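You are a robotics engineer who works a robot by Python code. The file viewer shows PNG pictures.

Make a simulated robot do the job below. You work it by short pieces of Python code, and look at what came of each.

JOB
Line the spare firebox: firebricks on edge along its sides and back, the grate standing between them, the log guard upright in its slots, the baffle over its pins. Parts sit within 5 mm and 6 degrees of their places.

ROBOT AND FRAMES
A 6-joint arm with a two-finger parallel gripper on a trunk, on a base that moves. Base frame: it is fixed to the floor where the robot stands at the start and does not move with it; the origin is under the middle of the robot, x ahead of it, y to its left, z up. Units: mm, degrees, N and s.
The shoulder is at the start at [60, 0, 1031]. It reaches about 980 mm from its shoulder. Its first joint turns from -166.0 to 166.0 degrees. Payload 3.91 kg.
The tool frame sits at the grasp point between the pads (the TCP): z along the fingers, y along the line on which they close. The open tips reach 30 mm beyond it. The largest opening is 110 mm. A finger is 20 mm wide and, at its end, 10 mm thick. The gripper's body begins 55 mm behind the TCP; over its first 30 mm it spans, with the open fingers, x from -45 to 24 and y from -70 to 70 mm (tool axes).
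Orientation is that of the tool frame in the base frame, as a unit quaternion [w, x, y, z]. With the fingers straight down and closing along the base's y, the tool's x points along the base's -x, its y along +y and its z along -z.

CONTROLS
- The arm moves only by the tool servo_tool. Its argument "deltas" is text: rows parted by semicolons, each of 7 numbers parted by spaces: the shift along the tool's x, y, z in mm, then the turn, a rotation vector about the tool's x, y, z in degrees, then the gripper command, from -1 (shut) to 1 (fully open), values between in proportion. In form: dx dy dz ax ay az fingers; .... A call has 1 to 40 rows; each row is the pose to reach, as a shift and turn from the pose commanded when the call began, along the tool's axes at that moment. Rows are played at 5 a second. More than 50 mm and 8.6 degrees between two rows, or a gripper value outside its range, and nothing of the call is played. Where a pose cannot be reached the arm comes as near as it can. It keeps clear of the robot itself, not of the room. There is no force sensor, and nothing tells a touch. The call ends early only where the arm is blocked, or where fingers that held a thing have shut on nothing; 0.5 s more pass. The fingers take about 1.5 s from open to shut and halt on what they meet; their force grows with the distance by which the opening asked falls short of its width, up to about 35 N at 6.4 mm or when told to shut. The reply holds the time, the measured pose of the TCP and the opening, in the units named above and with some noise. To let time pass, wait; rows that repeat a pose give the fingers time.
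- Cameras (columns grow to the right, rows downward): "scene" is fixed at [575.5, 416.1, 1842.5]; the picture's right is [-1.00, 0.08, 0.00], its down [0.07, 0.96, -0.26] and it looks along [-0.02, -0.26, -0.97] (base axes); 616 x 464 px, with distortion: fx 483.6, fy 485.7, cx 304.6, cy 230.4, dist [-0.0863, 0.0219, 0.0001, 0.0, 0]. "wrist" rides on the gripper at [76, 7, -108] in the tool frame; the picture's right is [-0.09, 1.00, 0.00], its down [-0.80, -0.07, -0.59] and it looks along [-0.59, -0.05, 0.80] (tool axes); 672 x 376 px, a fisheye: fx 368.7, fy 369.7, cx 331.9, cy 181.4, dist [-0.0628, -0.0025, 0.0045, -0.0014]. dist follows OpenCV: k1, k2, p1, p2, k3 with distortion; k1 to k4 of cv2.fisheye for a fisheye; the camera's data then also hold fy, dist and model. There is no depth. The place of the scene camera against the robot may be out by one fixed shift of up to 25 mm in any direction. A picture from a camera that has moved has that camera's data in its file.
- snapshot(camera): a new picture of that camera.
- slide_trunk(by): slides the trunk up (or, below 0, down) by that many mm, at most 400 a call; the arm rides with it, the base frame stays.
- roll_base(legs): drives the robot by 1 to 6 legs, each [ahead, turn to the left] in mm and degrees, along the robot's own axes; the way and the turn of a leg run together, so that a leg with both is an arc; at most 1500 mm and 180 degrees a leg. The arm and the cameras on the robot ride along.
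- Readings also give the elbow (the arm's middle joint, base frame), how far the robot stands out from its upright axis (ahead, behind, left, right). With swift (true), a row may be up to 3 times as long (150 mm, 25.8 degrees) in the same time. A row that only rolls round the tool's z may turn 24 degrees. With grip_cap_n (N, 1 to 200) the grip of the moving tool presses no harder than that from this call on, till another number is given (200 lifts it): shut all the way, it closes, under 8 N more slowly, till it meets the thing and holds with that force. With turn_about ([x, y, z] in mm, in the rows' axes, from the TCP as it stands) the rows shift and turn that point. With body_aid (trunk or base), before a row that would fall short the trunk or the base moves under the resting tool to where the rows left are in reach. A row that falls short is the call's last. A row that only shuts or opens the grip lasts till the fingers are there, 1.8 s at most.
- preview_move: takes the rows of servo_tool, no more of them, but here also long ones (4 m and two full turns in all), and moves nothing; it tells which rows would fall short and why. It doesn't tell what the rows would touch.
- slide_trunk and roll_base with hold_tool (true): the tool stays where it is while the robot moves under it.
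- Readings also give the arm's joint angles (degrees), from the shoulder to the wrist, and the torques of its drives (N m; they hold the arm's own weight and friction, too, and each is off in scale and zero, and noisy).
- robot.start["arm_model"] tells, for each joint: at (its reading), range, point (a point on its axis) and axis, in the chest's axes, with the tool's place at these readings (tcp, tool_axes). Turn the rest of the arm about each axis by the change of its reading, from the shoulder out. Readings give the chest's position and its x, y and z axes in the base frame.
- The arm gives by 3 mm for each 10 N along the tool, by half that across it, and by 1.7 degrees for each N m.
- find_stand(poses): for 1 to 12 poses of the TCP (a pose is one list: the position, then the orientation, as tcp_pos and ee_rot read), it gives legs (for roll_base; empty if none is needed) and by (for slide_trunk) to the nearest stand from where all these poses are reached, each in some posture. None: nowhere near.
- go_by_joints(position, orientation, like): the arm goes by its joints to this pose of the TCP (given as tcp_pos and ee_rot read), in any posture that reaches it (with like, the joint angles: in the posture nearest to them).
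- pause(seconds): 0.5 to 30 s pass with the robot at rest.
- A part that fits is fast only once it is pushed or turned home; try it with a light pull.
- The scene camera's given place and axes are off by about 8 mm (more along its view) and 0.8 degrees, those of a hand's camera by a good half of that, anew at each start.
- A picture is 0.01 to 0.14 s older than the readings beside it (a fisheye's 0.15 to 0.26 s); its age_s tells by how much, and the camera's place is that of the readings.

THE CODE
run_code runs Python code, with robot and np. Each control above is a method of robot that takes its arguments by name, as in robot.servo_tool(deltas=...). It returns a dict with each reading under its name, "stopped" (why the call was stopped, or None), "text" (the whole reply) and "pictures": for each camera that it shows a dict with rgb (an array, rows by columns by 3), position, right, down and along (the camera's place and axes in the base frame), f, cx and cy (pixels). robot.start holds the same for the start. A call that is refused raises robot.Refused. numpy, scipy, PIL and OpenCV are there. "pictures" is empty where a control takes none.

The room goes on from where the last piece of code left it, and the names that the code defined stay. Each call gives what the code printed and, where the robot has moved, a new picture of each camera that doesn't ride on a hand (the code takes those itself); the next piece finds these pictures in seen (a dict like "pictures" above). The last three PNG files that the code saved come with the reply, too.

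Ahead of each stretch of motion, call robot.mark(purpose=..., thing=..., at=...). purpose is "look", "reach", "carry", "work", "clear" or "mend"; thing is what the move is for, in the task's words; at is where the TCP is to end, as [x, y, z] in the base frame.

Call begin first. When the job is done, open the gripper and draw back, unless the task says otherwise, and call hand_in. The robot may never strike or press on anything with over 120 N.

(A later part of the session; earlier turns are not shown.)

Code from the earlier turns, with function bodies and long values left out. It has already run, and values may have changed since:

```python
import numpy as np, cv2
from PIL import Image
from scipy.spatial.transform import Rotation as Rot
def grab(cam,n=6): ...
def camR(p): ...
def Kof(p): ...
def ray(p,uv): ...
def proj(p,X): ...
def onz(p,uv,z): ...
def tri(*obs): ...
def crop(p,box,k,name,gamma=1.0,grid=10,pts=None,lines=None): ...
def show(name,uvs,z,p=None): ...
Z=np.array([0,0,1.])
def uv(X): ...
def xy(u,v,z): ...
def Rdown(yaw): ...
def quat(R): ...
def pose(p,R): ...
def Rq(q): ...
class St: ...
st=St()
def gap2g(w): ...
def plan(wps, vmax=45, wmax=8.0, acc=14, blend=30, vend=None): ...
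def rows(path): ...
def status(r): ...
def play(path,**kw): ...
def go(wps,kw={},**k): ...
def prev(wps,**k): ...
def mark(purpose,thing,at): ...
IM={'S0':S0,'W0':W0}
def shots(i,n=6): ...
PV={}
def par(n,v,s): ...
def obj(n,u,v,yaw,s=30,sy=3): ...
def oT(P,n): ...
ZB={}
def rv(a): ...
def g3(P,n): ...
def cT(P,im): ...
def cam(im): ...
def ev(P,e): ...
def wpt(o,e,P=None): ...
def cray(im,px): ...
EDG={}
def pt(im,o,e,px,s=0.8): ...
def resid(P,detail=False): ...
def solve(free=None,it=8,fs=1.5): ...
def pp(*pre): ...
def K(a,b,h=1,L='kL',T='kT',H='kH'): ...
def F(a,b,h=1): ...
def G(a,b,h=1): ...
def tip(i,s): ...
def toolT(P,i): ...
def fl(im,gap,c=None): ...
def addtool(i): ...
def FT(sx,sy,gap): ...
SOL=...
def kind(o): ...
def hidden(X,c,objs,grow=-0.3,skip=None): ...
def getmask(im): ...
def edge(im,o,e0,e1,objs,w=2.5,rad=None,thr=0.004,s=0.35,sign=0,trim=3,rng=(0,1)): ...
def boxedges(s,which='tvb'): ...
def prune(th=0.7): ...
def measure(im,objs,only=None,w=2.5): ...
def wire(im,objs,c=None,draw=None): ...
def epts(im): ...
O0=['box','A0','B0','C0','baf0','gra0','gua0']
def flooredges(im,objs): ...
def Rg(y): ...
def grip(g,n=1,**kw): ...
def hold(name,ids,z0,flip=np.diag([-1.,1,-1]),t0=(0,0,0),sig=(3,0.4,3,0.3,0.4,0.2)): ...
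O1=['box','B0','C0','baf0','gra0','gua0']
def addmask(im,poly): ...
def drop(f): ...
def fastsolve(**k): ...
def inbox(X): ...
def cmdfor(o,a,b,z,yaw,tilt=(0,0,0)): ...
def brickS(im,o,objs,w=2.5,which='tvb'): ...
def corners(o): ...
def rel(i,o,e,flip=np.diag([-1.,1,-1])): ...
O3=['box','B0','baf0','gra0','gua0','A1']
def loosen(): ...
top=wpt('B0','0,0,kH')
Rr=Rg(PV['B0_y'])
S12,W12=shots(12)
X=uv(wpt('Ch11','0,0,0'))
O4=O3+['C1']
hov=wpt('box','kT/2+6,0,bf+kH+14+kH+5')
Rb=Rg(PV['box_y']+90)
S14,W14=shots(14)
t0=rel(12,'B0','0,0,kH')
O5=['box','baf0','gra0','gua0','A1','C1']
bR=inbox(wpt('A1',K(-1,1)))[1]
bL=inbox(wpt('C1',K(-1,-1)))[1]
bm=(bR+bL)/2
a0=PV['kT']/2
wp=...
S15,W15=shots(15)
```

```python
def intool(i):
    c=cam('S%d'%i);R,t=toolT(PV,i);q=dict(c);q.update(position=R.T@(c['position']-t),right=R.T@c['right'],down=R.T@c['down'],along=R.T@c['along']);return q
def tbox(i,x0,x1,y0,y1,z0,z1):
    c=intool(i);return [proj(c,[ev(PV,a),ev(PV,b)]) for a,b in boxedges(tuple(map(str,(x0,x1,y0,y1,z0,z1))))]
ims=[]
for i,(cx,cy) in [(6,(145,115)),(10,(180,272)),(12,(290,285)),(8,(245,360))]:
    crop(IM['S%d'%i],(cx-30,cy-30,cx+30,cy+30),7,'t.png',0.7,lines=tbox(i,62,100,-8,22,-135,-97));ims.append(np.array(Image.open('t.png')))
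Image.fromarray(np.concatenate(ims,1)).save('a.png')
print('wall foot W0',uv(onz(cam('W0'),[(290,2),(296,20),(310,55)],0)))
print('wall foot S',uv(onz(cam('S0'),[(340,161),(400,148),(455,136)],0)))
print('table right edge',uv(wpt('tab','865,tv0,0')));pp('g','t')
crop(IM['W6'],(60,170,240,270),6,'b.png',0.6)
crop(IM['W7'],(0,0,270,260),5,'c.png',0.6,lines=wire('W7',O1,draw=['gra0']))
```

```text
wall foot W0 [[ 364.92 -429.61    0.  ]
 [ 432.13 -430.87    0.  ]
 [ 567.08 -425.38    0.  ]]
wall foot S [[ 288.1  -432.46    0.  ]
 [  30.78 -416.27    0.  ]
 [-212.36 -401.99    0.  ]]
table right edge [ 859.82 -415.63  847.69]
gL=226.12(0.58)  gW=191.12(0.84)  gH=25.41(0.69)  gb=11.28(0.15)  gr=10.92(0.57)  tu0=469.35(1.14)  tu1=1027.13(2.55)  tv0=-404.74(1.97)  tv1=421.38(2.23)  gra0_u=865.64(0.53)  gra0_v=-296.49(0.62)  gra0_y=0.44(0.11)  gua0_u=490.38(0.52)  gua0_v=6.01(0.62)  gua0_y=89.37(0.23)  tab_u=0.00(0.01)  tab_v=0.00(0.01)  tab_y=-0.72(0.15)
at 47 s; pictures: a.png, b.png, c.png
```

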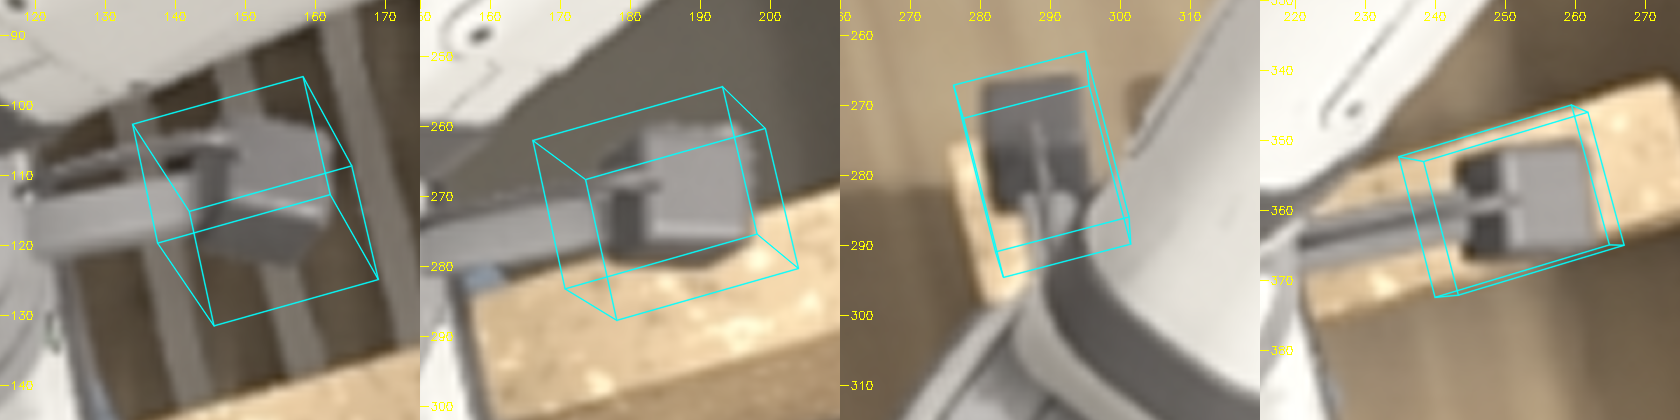

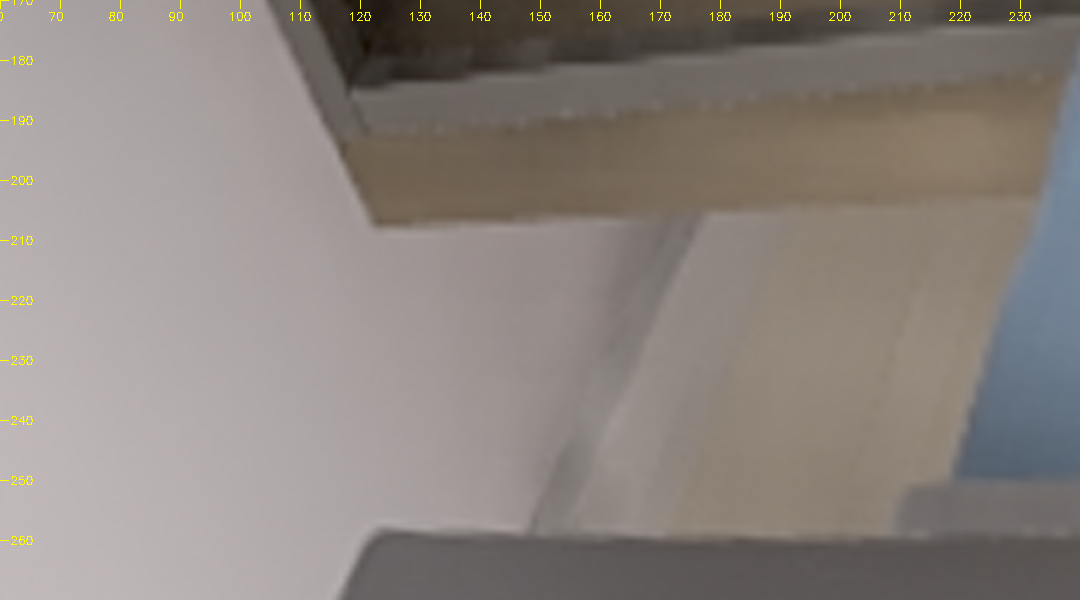

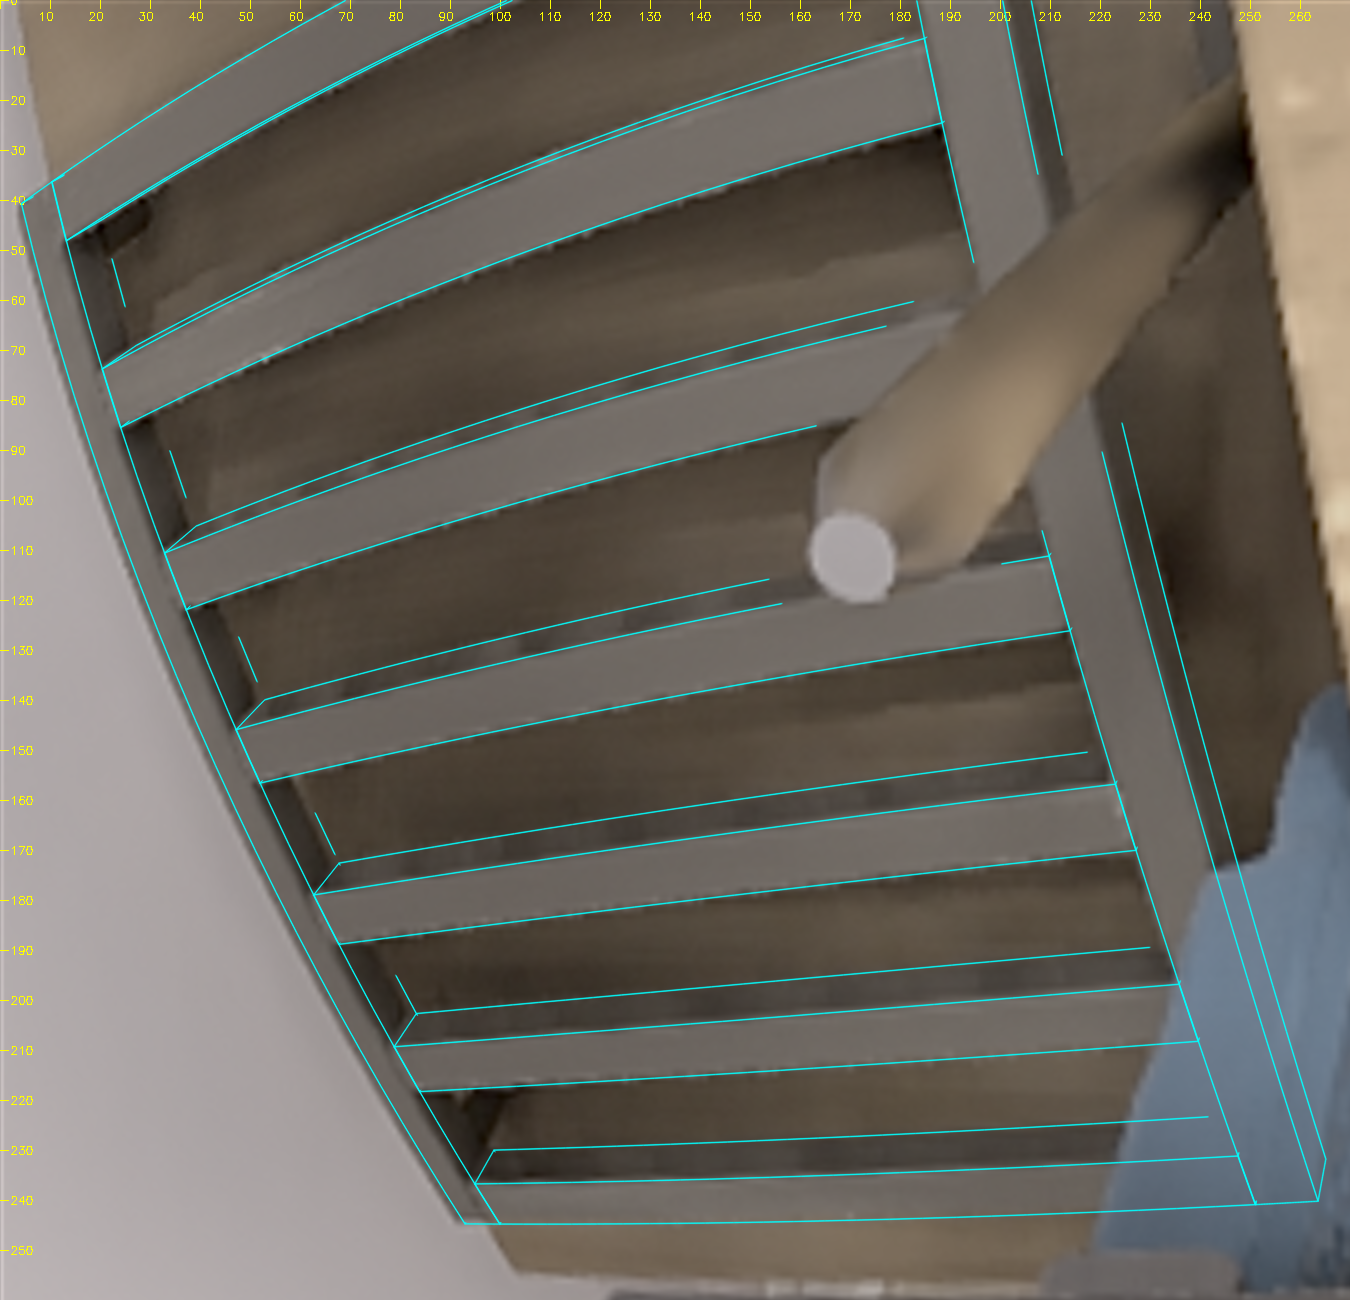

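```python
mark('clear','firebrick',st.p+70*Z)
play([(st.p-1*Z,st.R,-1.0),(st.p-1*Z,st.R,gap2g(56))])
top=wpt('gra0','0,0,gH');Rr=Rg(PV['gra0_y']+90)
mark('reach','grate',top+13*Z)
wp=[(np.r_[st.p[:2],1068],None,70),(np.r_[top[:2],1068],Rr,96),(top+13*Z,Rr)]
prev(wp)
go(wp,vend=7)
S16,W16=shots(16);addtool(16)
X=uv(wpt('Bh15','0,0,0'));obj('B1',X[0],X[1],PV['box_y']+90,5,2);ZB['B1']='bf'
O6=O5+['B1']
crop(W16,(0,0,672,300),2,'w.png',0.6,lines=wire('W16',O6),grid=50)
crop(S16,(60,130,280,360),6,'a.png',0.7,lines=wire('S16',O6,draw=['B1']))
```

```text
t 48.1 stopped None tcp [741.2, 152.2, 972.3] uv [756.7  -2.6 972.3] err(uvz) [-2.  -0.6 -0.2] rot err [ 0.23  0.14 -0.34] gap 56.0
  q [-17.6, 23.5, 0.0, 106.0, 0.2, 50.5, -83.7] tau [-0.28, -17.24, -0.04, -7.72, 0.03, -0.07, 0.1] chest [201.5, -0.3, 1031.2] base [205.4, 0.6, 0.4]
every row is in reach
t 52.0 stopped None tcp [904.2, -113.9, 884.8] uv [ 861.8 -296.4  884.8] err(uvz) [-3.8  0.1 -1.3] rot err [-0.07  0.09 -0.47] gap 96.0
  q [10.1, 48.9, 0.0, 75.2, 0.0, 56.0, -111.9] tau [-0.67, -25.85, 0.05, -7.65, -0.02, -0.05, 0.11] chest [201.6, -0.3, 1031.2] base [205.4, 0.6, 0.4]
cam in cmd tool frame [  76.92   10.01 -106.9 ] [-27.49 -30.22  91.96]
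at 52 s; pictures: scene, w.png, a.png
```

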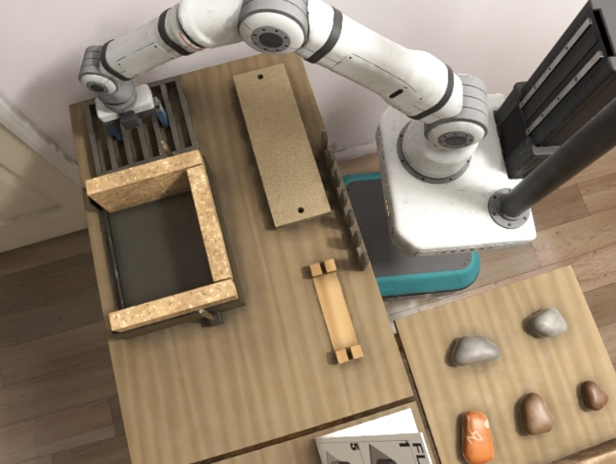

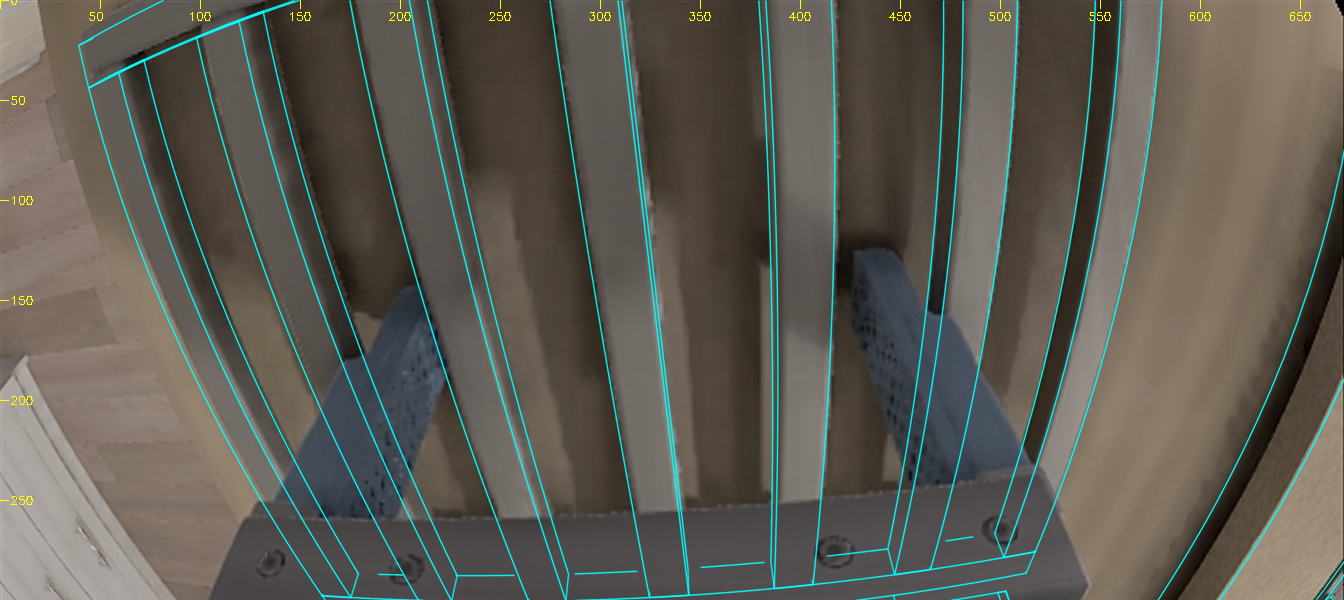

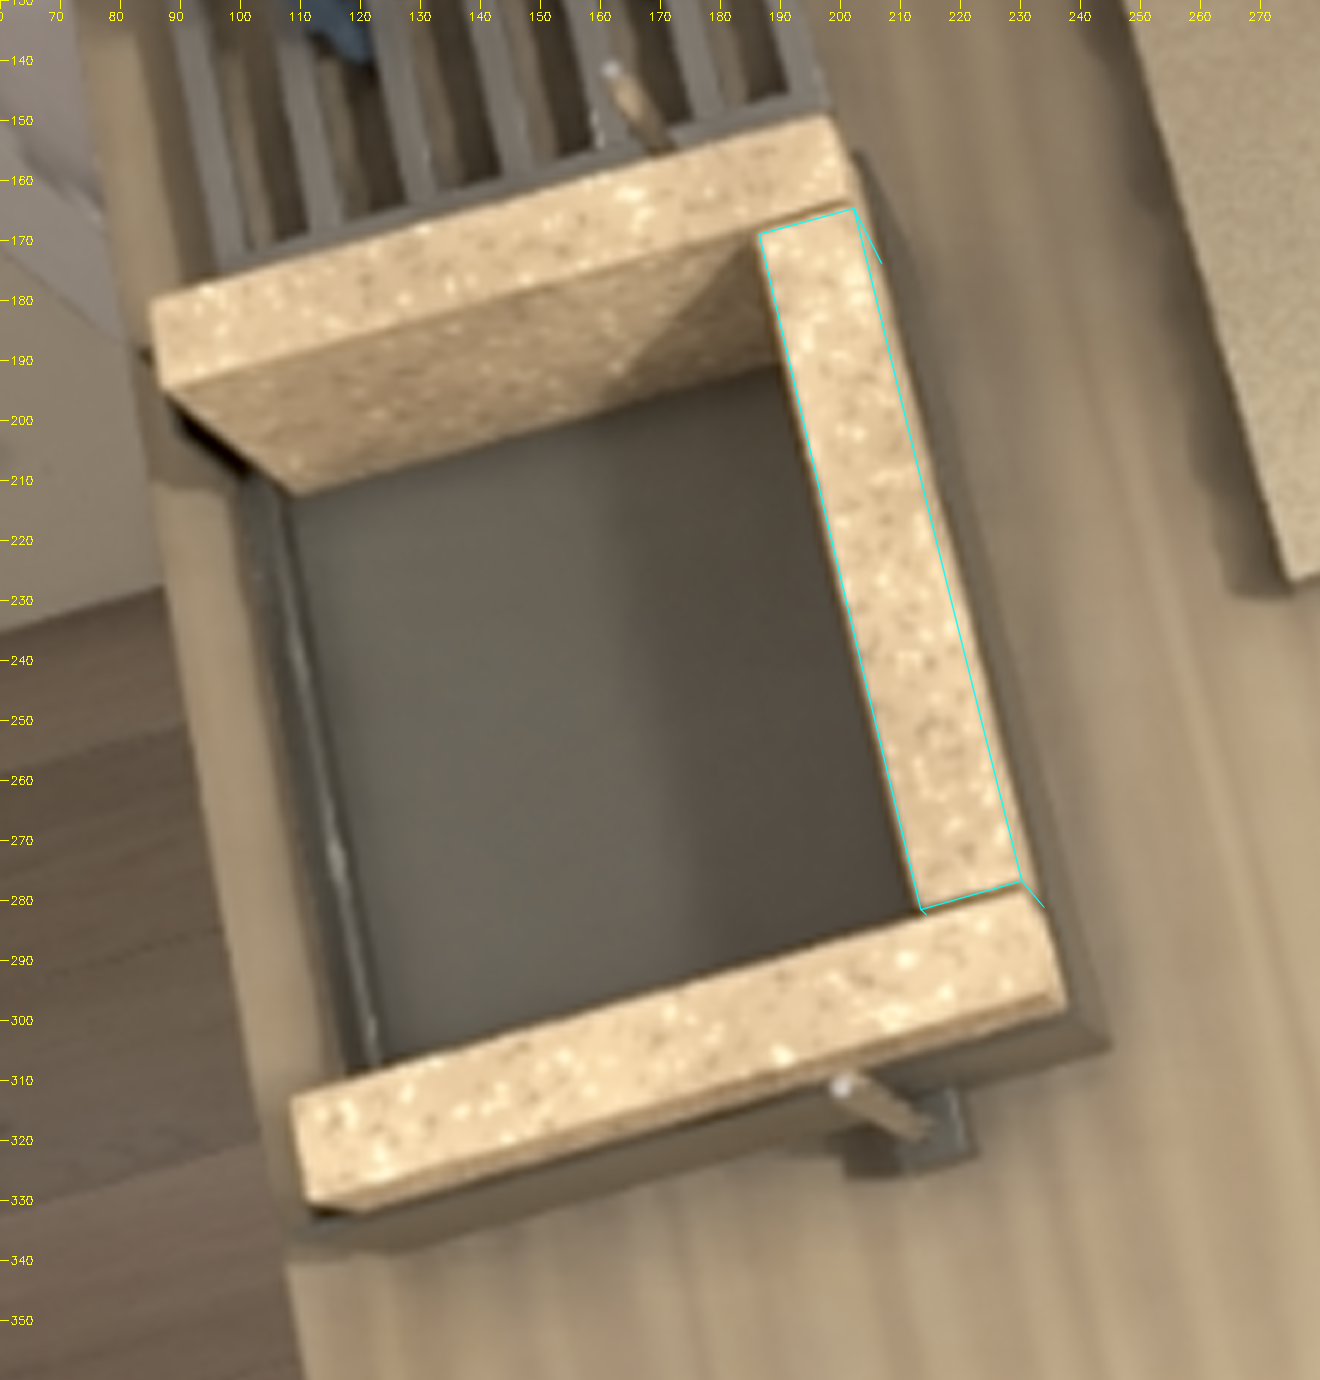

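```python
brickS('S16','B1',O6,which='t',w=2);drop(lambda k:k[1]=='B1' and len(EDG[k][0])<8)
brickS('W15','C1',O5+['Bh15']);measure('W15',O5+['Bh15'],['baf0']);pt('W15','baf0','pb,0,fT',(575,93.7),.6)
def grateW(im,o,objs,w=4):
    for s in SOL['gra'][2:]:
        for e0,e1 in boxedges(s,'t'):
            if np.linalg.norm(ev(PV,e0)-ev(PV,e1))>50: edge(im,o,e0,e1,objs,w,thr=0.015,s=0.8,sign=1)
grateW('W16','gra0',O6)
loosen();prune();solve(fs=0.6);corners('B1');pp('g','W16','h_')
FG=np.diag([-1.,1,-1])@rv([0,0,-90]);rel(16,'gra0','0,0,gH',FG)
def terr(i): print('tool-cmd',uv(toolT(PV,i)[1]-IM['W%d'%i]['cmd'][0]).round(1),uv(Rot.from_matrix(toolT(PV,i)[0]@IM['W%d'%i]['cmd'][1].T).as_rotvec(degrees=True)).round(2))
for i in (11,12,14,15,16): terr(i)
crop(W16,(10,0,190,100),7,'a.png',0.6,lines=wire('W16',O6,draw=['gra0']))
crop(W16,(10,0,190,100),7,'b.png',0.6)
```

```text
n 8417 rms 0.35
B1 [  30.73 -113.97    8.72] [  30.73 -113.97  120.64]
B1 [  -0.77 -113.64    8.72] [  -0.77 -113.64  120.64]
B1 [ 33.06 113.64   8.72] [ 33.06 113.64 120.64]
B1 [  1.57 113.96   8.72] [  1.57 113.96 120.64]
h_tx=3.22(0.20)  h_rx=0.21(0.06)  h_ty=-6.82(0.33)  h_ry=0.25(0.05)  h_tz=-10.33(0.52)  h_rz=0.01(0.06)  gL=225.92(0.56)  gW=191.13(0.82)  gH=25.32(0.64)  gb=11.11(0.11)  gr=10.90(0.58)  gra0_u=865.49(0.45)  gra0_v=-296.48(0.61)  gra0_y=0.40(0.10)  gua0_u=490.33(0.52)  gua0_v=6.07(0.62)  gua0_y=89.35(0.23)  W16_tx=0.47(0.50)  W16_rx=0.02(0.11)  W16_ty=0.10(0.79)  W16_ry=-0.08(0.10)  W16_tz=0.61(0.45)  W16_rz=0.01(0.10)
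in tool [-0.95 -1.55 12.32] [-0.09 -0.08 -0.29]
tool-cmd [-0.5 -0.8  2.1] [-0.06  0.43 -0.15]
tool-cmd [0.9 0.  0.6] [ 0.16  0.04 -0.16]
tool-cmd [ 1.  -0.5 -3.5] [ 0.2   0.02 -0.29]
tool-cmd [ 0.6 -0.6 -0.3] [ 0.07  0.21 -0.14]
tool-cmd [-1.7 -0.9 -0.8] [-0.08 -0.09 -0.33]
at 52 s; pictures: a.png, b.png
```

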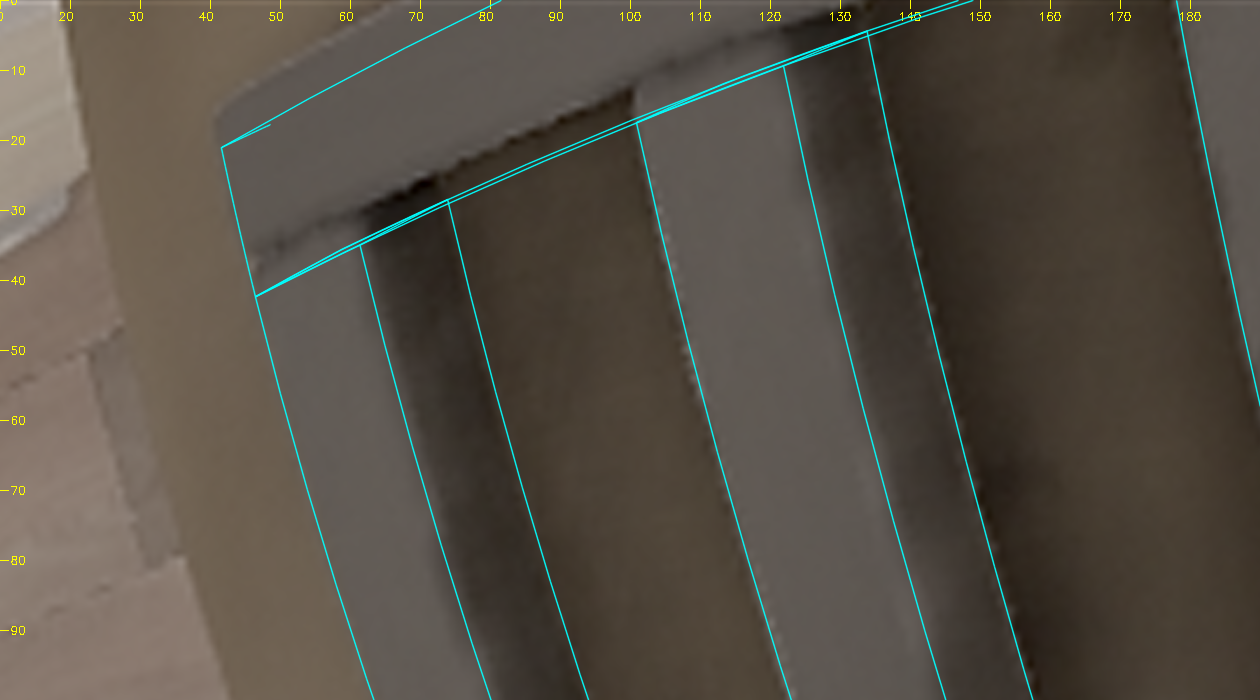

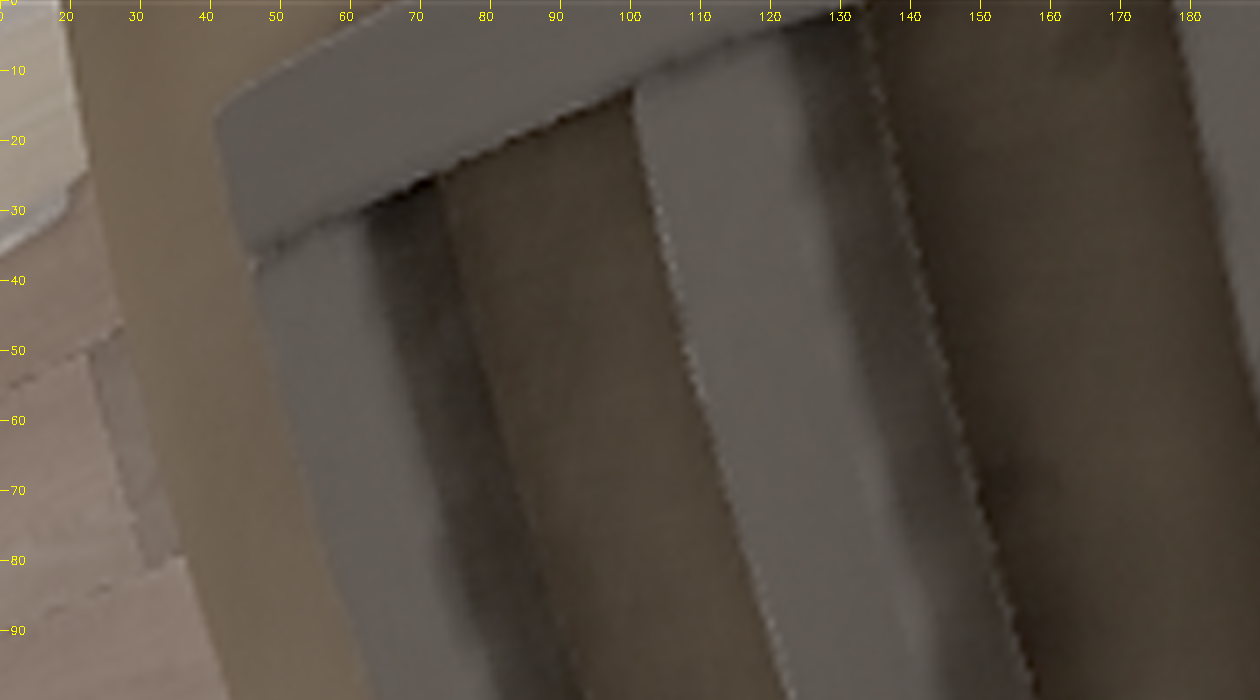

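```python
pt('W16','gra0',G(1,-1),(40.3,16),1);pt('W16','gra0','gL/2-gb,-gW/2+gr,gH',(61.5,30),1);pt('W16','gra0','2*(gL-gb)/6+gb/2,-gW/2+gr,gH',(100.7,12.5),1)
def rails(im,o,objs,w=2.5):
    for sg in(-1,1):
        for i in range(-3,3):
            e=['%d*(gL-gb)/6+gb/2,%d*(gW/2-gr),gH'%(i,sg),'%d*(gL-gb)/6-gb/2,%d*(gW/2-gr),gH'%(i+1,sg)]
            if sg<0:e=e[::-1]
            edge(im,o,e[0],e[1],objs,w,thr=0.015,s=0.7,sign=1,trim=2)
for im,ob in(('S0',O0),('W6',O1+['Ah6']),('W7',O1+['Ah7']),('W2',O0),('W3',O0)): rails(im,'gra0',ob)
prune();solve(fs=0.6);pp('g','W16','h_');rel(16,'gra0','0,0,gH',FG);terr(16)
for d in resid(PV,True):
    if d[1]=='gra0' and ('|' not in d[2] or '(gW/2-gr)' in d[2] or 'gb' not in d[2]): print(d[0],d[2][:45],d[3].round(1) if len(d[3])==2 else (len(d[3]),d[3].mean().round(2)))
```

```text
n 8649 rms 0.36
h_tx=3.18(0.20)  h_rx=0.22(0.06)  h_ty=-6.77(0.33)  h_ry=0.26(0.05)  h_tz=-10.23(0.52)  h_rz=0.01(0.06)  gL=226.16(0.48)  gW=194.38(0.54)  gH=24.82(0.59)  gb=11.12(0.11)  gr=11.14(0.19)  gra0_u=865.67(0.43)  gra0_v=-298.00(0.44)  gra0_y=0.39(0.08)  gua0_u=490.41(0.52)  gua0_v=6.11(0.62)  gua0_y=89.35(0.23)  W16_tx=0.68(0.48)  W16_rx=-0.00(0.11)  W16_ty=-0.40(0.56)  W16_ry=-0.10(0.09)  W16_tz=0.41(0.43)  W16_rz=-0.00(0.10)
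in tool [-0.02 -1.59 12.52] [-0.09 -0.1  -0.3 ]
tool-cmd [-1.6 -1.5 -1. ] [-0.1  -0.1  -0.35]
S0 -1*gL/2,1*gW/2,gH [0.  0.2]
S0 1*gL/2,1*gW/2,gH [ 0.3 -0. ]
W2 1*gL/2,1*gW/2,gH [ 1.  -0.6]
W6 -1*gL/2,-1*gW/2,gH [-0.8  0.4]
W6 1*gL/2,-1*gW/2,gH [-2.2  0.2]
S0 1*gL/2,-1*gW/2,gH [-0.4 -0.3]
W6 -gL/2+gb,-gW/2+gr,gH [-0.   0.3]
W6 gL/2-gb,-gW/2+gr,gH [-1.2  0.2]
W6 gb/2,gW/2-gr,gH [-0.1 -0.6]
W6 -gb/2,gW/2-gr,gH [0.3 0. ]
S0 gL/2-gb,-gW/2+gr,gH [-0.2 -0.3]
S0 -gL/2+gb,-gW/2+gr,gH [-0.1 -0.1]
S0 -gL/2+gb,gW/2-gr,gH [0.1 0.6]
W16 1*gL/2,-1*gW/2,gH [ 0.3 -0.1]
W16 gL/2-gb,-gW/2+gr,gH [-1.4  0.1]
W16 2*(gL-gb)/6+gb/2,-gW/2+gr,gH [-1.1 -0.3]
S0 -gL/2,-gW/2,gH|gL/2,-gW/2,gH|None (8, np.float64(-1.22))
S0 gL/2,gW/2,gH|-gL/2,gW/2,gH|None (32, np.float64(0.07))
W6 -gL/2,-gW/2,gH|gL/2,-gW/2,gH|None (4, np.float64(-2.16))
W6 gL/2,gW/2,gH|-gL/2,gW/2,gH|None (38, np.float64(-0.38))
W7 gL/2,gW/2,gH|-gL/2,gW/2,gH|None (40, np.float64(-0.43))
W2 gL/2,gW/2,gH|-gL/2,gW/2,gH|None (42, np.float64(0.09))
W3 gL/2,gW/2,gH|-gL/2,gW/2,gH|None (61, np.float64(0.96))
S0 -2*(gL-gb)/6-gb/2,-1*(gW/2-gr),gH|-3*(gL-gb)/ (3, np.float64(-0.13))
S0 -1*(gL-gb)/6-gb/2,-1*(gW/2-gr),gH|-2*(gL-gb)/ (3, np.float64(-0.02))
S0 0*(gL-gb)/6-gb/2,-1*(gW/2-gr),gH|-1*(gL-gb)/6 (3, np.float64(-0.09))
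S0 1*(gL-gb)/6-gb/2,-1*(gW/2-gr),gH|0*(gL-gb)/6+ (3, np.float64(0.02))
S0 2*(gL-gb)/6-gb/2,-1*(gW/2-gr),gH|1*(gL-gb)/6+ (3, np.float64(0.02))
S0 3*(gL-gb)/6-gb/2,-1*(gW/2-gr),gH|2*(gL-gb)/6+ (3, np.float64(-0.01))
S0 -3*(gL-gb)/6+gb/2,1*(gW/2-gr),gH|-2*(gL-gb)/6 (3, np.float64(0.02))
S0 -1*(gL-gb)/6+gb/2,1*(gW/2-gr),gH|0*(gL-gb)/6- (3, np.float64(-0.1))
S0 0*(gL-gb)/6+gb/2,1*(gW/2-gr),gH|1*(gL-gb)/6-g (3, np.float64(-0.1))
S0 1*(gL-gb)/6+gb/2,1*(gW/2-gr),gH|2*(gL-gb)/6-g (3, np.float64(-0.21))
S0 2*(gL-gb)/6+gb/2,1*(gW/2-gr),gH|3*(gL-gb)/6-g (3, np.float64(-0.18))
W6 -2*(gL-gb)/6-gb/2,-1*(gW/2-gr),gH|-3*(gL-gb)/ (7, np.float64(-0.04))
W6 -1*(gL-gb)/6-gb/2,-1*(gW/2-gr),gH|-2*(gL-gb)/ (6, np.float64(-0.21))
W6 0*(gL-gb)/6-gb/2,-1*(gW/2-gr),gH|-1*(gL-gb)/6 (6, np.float64(-0.26))
W6 1*(gL-gb)/6-gb/2,-1*(gW/2-gr),gH|0*(gL-gb)/6+ (6, np.float64(-0.22))
W6 2*(gL-gb)/6-gb/2,-1*(gW/2-gr),gH|1*(gL-gb)/6+ (6, np.float64(-0.21))
W6 3*(gL-gb)/6-gb/2,-1*(gW/2-gr),gH|2*(gL-gb)/6+ (6, np.float64(-0.18))
W6 -2*(gL-gb)/6+gb/2,1*(gW/2-gr),gH|-1*(gL-gb)/6 (6, np.float64(-0.28))
W6 -1*(gL-gb)/6+gb/2,1*(gW/2-gr),gH|0*(gL-gb)/6- (8, np.float64(-0.42))
W6 0*(gL-gb)/6+gb/2,1*(gW/2-gr),gH|1*(gL-gb)/6-g (8, np.float64(-0.01))
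W6 1*(gL-gb)/6+gb/2,1*(gW/2-gr),gH|2*(gL-gb)/6-g (7, np.float64(-0.11))
W6 2*(gL-gb)/6+gb/2,1*(gW/2-gr),gH|3*(gL-gb)/6-g (3, np.float64(-0.13))
W7 -2*(gL-gb)/6-gb/2,-1*(gW/2-gr),gH|-3*(gL-gb)/ (8, np.float64(0.4))
W7 -1*(gL-gb)/6-gb/2,-1*(gW/2-gr),gH|-2*(gL-gb)/ (8, np.float64(0.16))
W7 0*(gL-gb)/6-gb/2,-1*(gW/2-gr),gH|-1*(gL-gb)/6 (8, np.float64(0.05))
W7 1*(gL-gb)/6-gb/2,-1*(gW/2-gr),gH|0*(gL-gb)/6+ (7, np.float64(-0.16))
W7 2*(gL-gb)/6-gb/2,-1*(gW/2-gr),gH|1*(gL-gb)/6+ (7, np.float64(-0.18))
W7 3*(gL-gb)/6-gb/2,-1*(gW/2-gr),gH|2*(gL-gb)/6+ (6, np.float64(-0.35))
W7 -2*(gL-gb)/6+gb/2,1*(gW/2-gr),gH|-1*(gL-gb)/6 (10, np.float64(-0.3))
W7 -1*(gL-gb)/6+gb/2,1*(gW/2-gr),gH|0*(gL-gb)/6- (3, np.float64(-0.02))
W7 0*(gL-gb)/6+gb/2,1*(gW/2-gr),gH|1*(gL-gb)/6-g (10, np.float64(-0.11))
W7 1*(gL-gb)/6+gb/2,1*(gW/2-gr),gH|2*(gL-gb)/6-g (6, np.float64(0.01))
W2 -1*(gL-gb)/6+gb/2,1*(gW/2-gr),gH|0*(gL-gb)/6- (4, np.float64(-0.25))
W2 0*(gL-gb)/6+gb/2,1*(gW/2-gr),gH|1*(gL-gb)/6-g (6, np.float64(-0.18))
W2 1*(gL-gb)/6+gb/2,1*(gW/2-gr),gH|2*(gL-gb)/6-g (5, np.float64(-0.16))
W2 2*(gL-gb)/6+gb/2,1*(gW/2-gr),gH|3*(gL-gb)/6-g (4, np.float64(-0.17))
W3 -3*(gL-gb)/6+gb/2,1*(gW/2-gr),gH|-2*(gL-gb)/6 (11, np.float64(0.63))
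W3 -2*(gL-gb)/6+gb/2,1*(gW/2-gr),gH|-1*(gL-gb)/6 (10, np.float64(0.45))
W3 -1*(gL-gb)/6+gb/2,1*(gW/2-gr),gH|0*(gL-gb)/6- (7, np.float64(0.49))
W3 0*(gL-gb)/6+gb/2,1*(gW/2-gr),gH|1*(gL-gb)/6-g (5, np.float64(0.59))
W3 1*(gL-gb)/6+gb/2,1*(gW/2-gr),gH|2*(gL-gb)/6-g (4, np.float64(0.52))
at 52 s; pictures: none, as the robot has not moved
```

```python
def anchor(i,dz=0.0):
    R,t=toolT(PV,i);st.p=t+dz*Z;st.R=R
anchor(16,0.5)
top=wpt('gra0','0,0,gH');Rr=Rg(PV['gra0_y']+90);p=top+12.5*Z
mark('reach','grate',p)
play([(p,Rr,gap2g(92)),(p,Rr,-1.0)])
S17,W17=shots(17);addtool(17)
ag=(32.5+PV['c1'])/2
hov=wpt('box','%f,-0.5,bf+kH+16+gH+13'%(ag+2));Rb=Rg(PV['box_y'])
mark('carry','grate',wpt('box','%f,0,bf+gH+13'%ag))
go([(p+40*Z,)],acc=6)
S18,W18=shots(18);addtool(18)
crop(W17,(0,0,672,300),2,'a.png',0.6,grid=50);crop(W18,(0,0,672,300),2,'w.png',0.6,grid=50)
```

```text
t 53.2 stopped None tcp [907.0, -115.1, 883.6] uv [ 864.3 -298.1  883.6] err(uvz) [-1.4 -0.1 -1.5] rot err [0.   0.   0.31] gap 83.8
  q [10.1, 49.2, 0.0, 74.8, 0.0, 56.2, -112.4] tau [-0.63, -25.26, -0.11, -7.67, 0.04, -0.16, 0.06] chest [201.5, -0.3, 1031.2] base [205.4, 0.6, 0.4]
cam in cmd tool frame [  75.78    7.8  -107.42] [-27.71 -30.03  91.38]
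t 55.6 stopped None tcp [908.5, -113.9, 924.9] uv [ 866.  -297.3  924.9] err(uvz) [ 0.3  0.7 -0.2] rot err [0.18 0.15 0.31] gap 83.8
  q [10.0, 46.1, 0.0, 73.4, 0.0, 60.6, -112.4] tau [-0.14, -36.59, -0.08, -13.7, 0.02, 0.05, 0.05] chest [203.6, 0.3, 1030.8] base [205.4, 0.6, 0.4]
cam in cmd tool frame [  75.38    4.95 -108.32] [-27.86 -30.04  91.34]
at 56 s; pictures: scene, a.png, w.png
```

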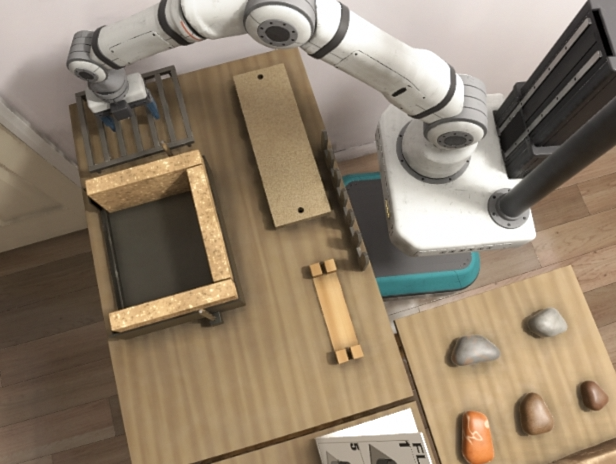

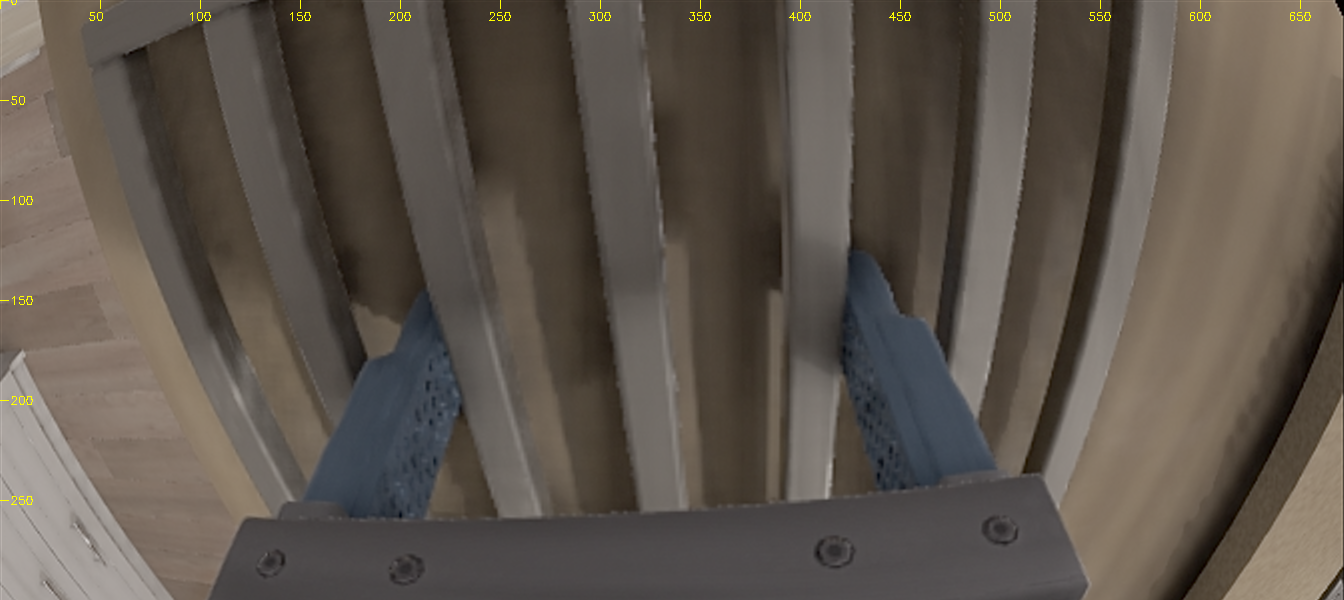

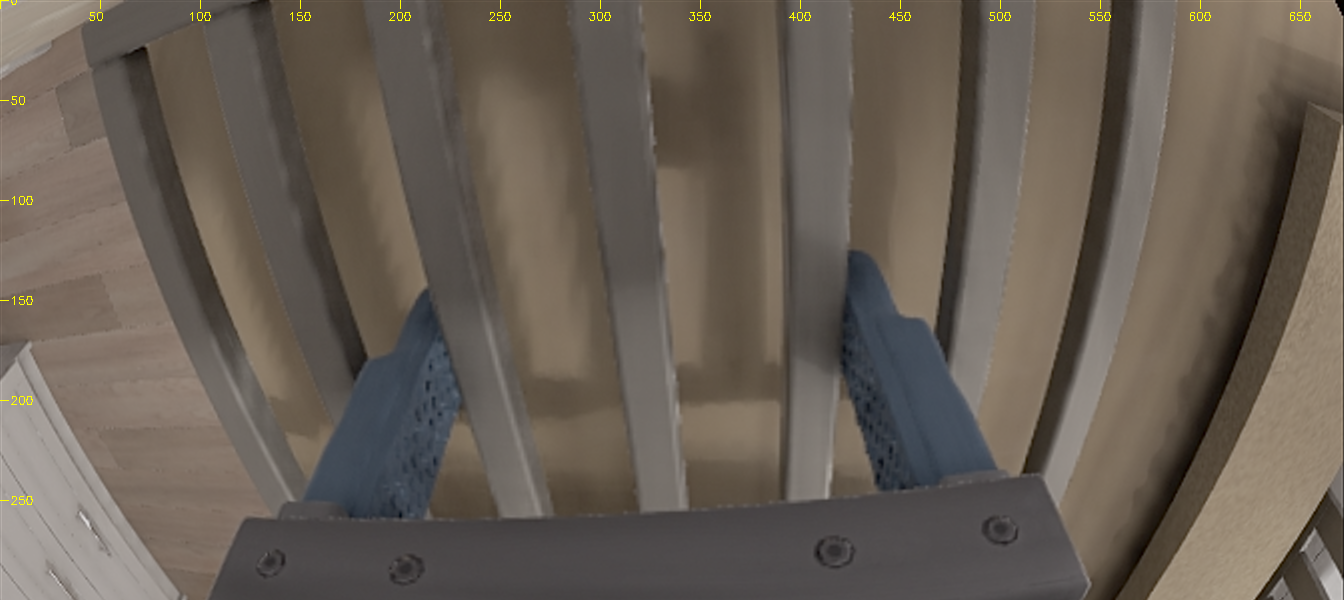

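```python
mark('carry','grate',wpt('box','%f,0,bf+gH+13'%ag))
go([(np.r_[st.p[:2],1072],),(np.r_[hov[:2],1072],Rb),(hov,Rb)],blend=22,acc=9,vmax=36,wmax=7,vend=7)
S19,W19=shots(19);addtool(19)
SOL['grh']=SOL['gra']
hold('grh',[17,18,19],'0,0,gH',flip=FG,t0=(0.3,0,12),sig=(2,0.4,1.5,0.3,0.8,0.2))
O7=['box','baf0','gua0','A1','C1','B1']
crop(W19,(0,0,672,300),2,'w.png',0.6,lines=wire('W19',O7+['grh19']),grid=50)
crop(S19,(60,130,280,360),6,'a.png',0.7,lines=wire('S19',O7+['grh19'],draw=['grh19']))
crop(W19,(10,0,190,100),7,'b.png',0.6)
```

```text
t 60.9 stopped None tcp [858.6, 175.3, 1021.9] uv [ 876.3   -4.  1021.9] err(uvz) [-0.7 -0.5 -0.2] rot err [0.06 0.57 0.41] gap 83.8
  q [-16.5, 36.1, 0.0, 76.1, 0.2, 68.3, 4.8] tau [0.3, -33.14, 0.03, -14.35, 0.04, 0.23, 0.08] chest [202.6, -0.2, 1031.3] base [205.4, 0.6, 0.4]
cam in cmd tool frame [  75.08    7.46 -107.69] [-27.4  -29.56  91.21]
at 61 s; pictures: scene, w.png, a.png, b.png
```

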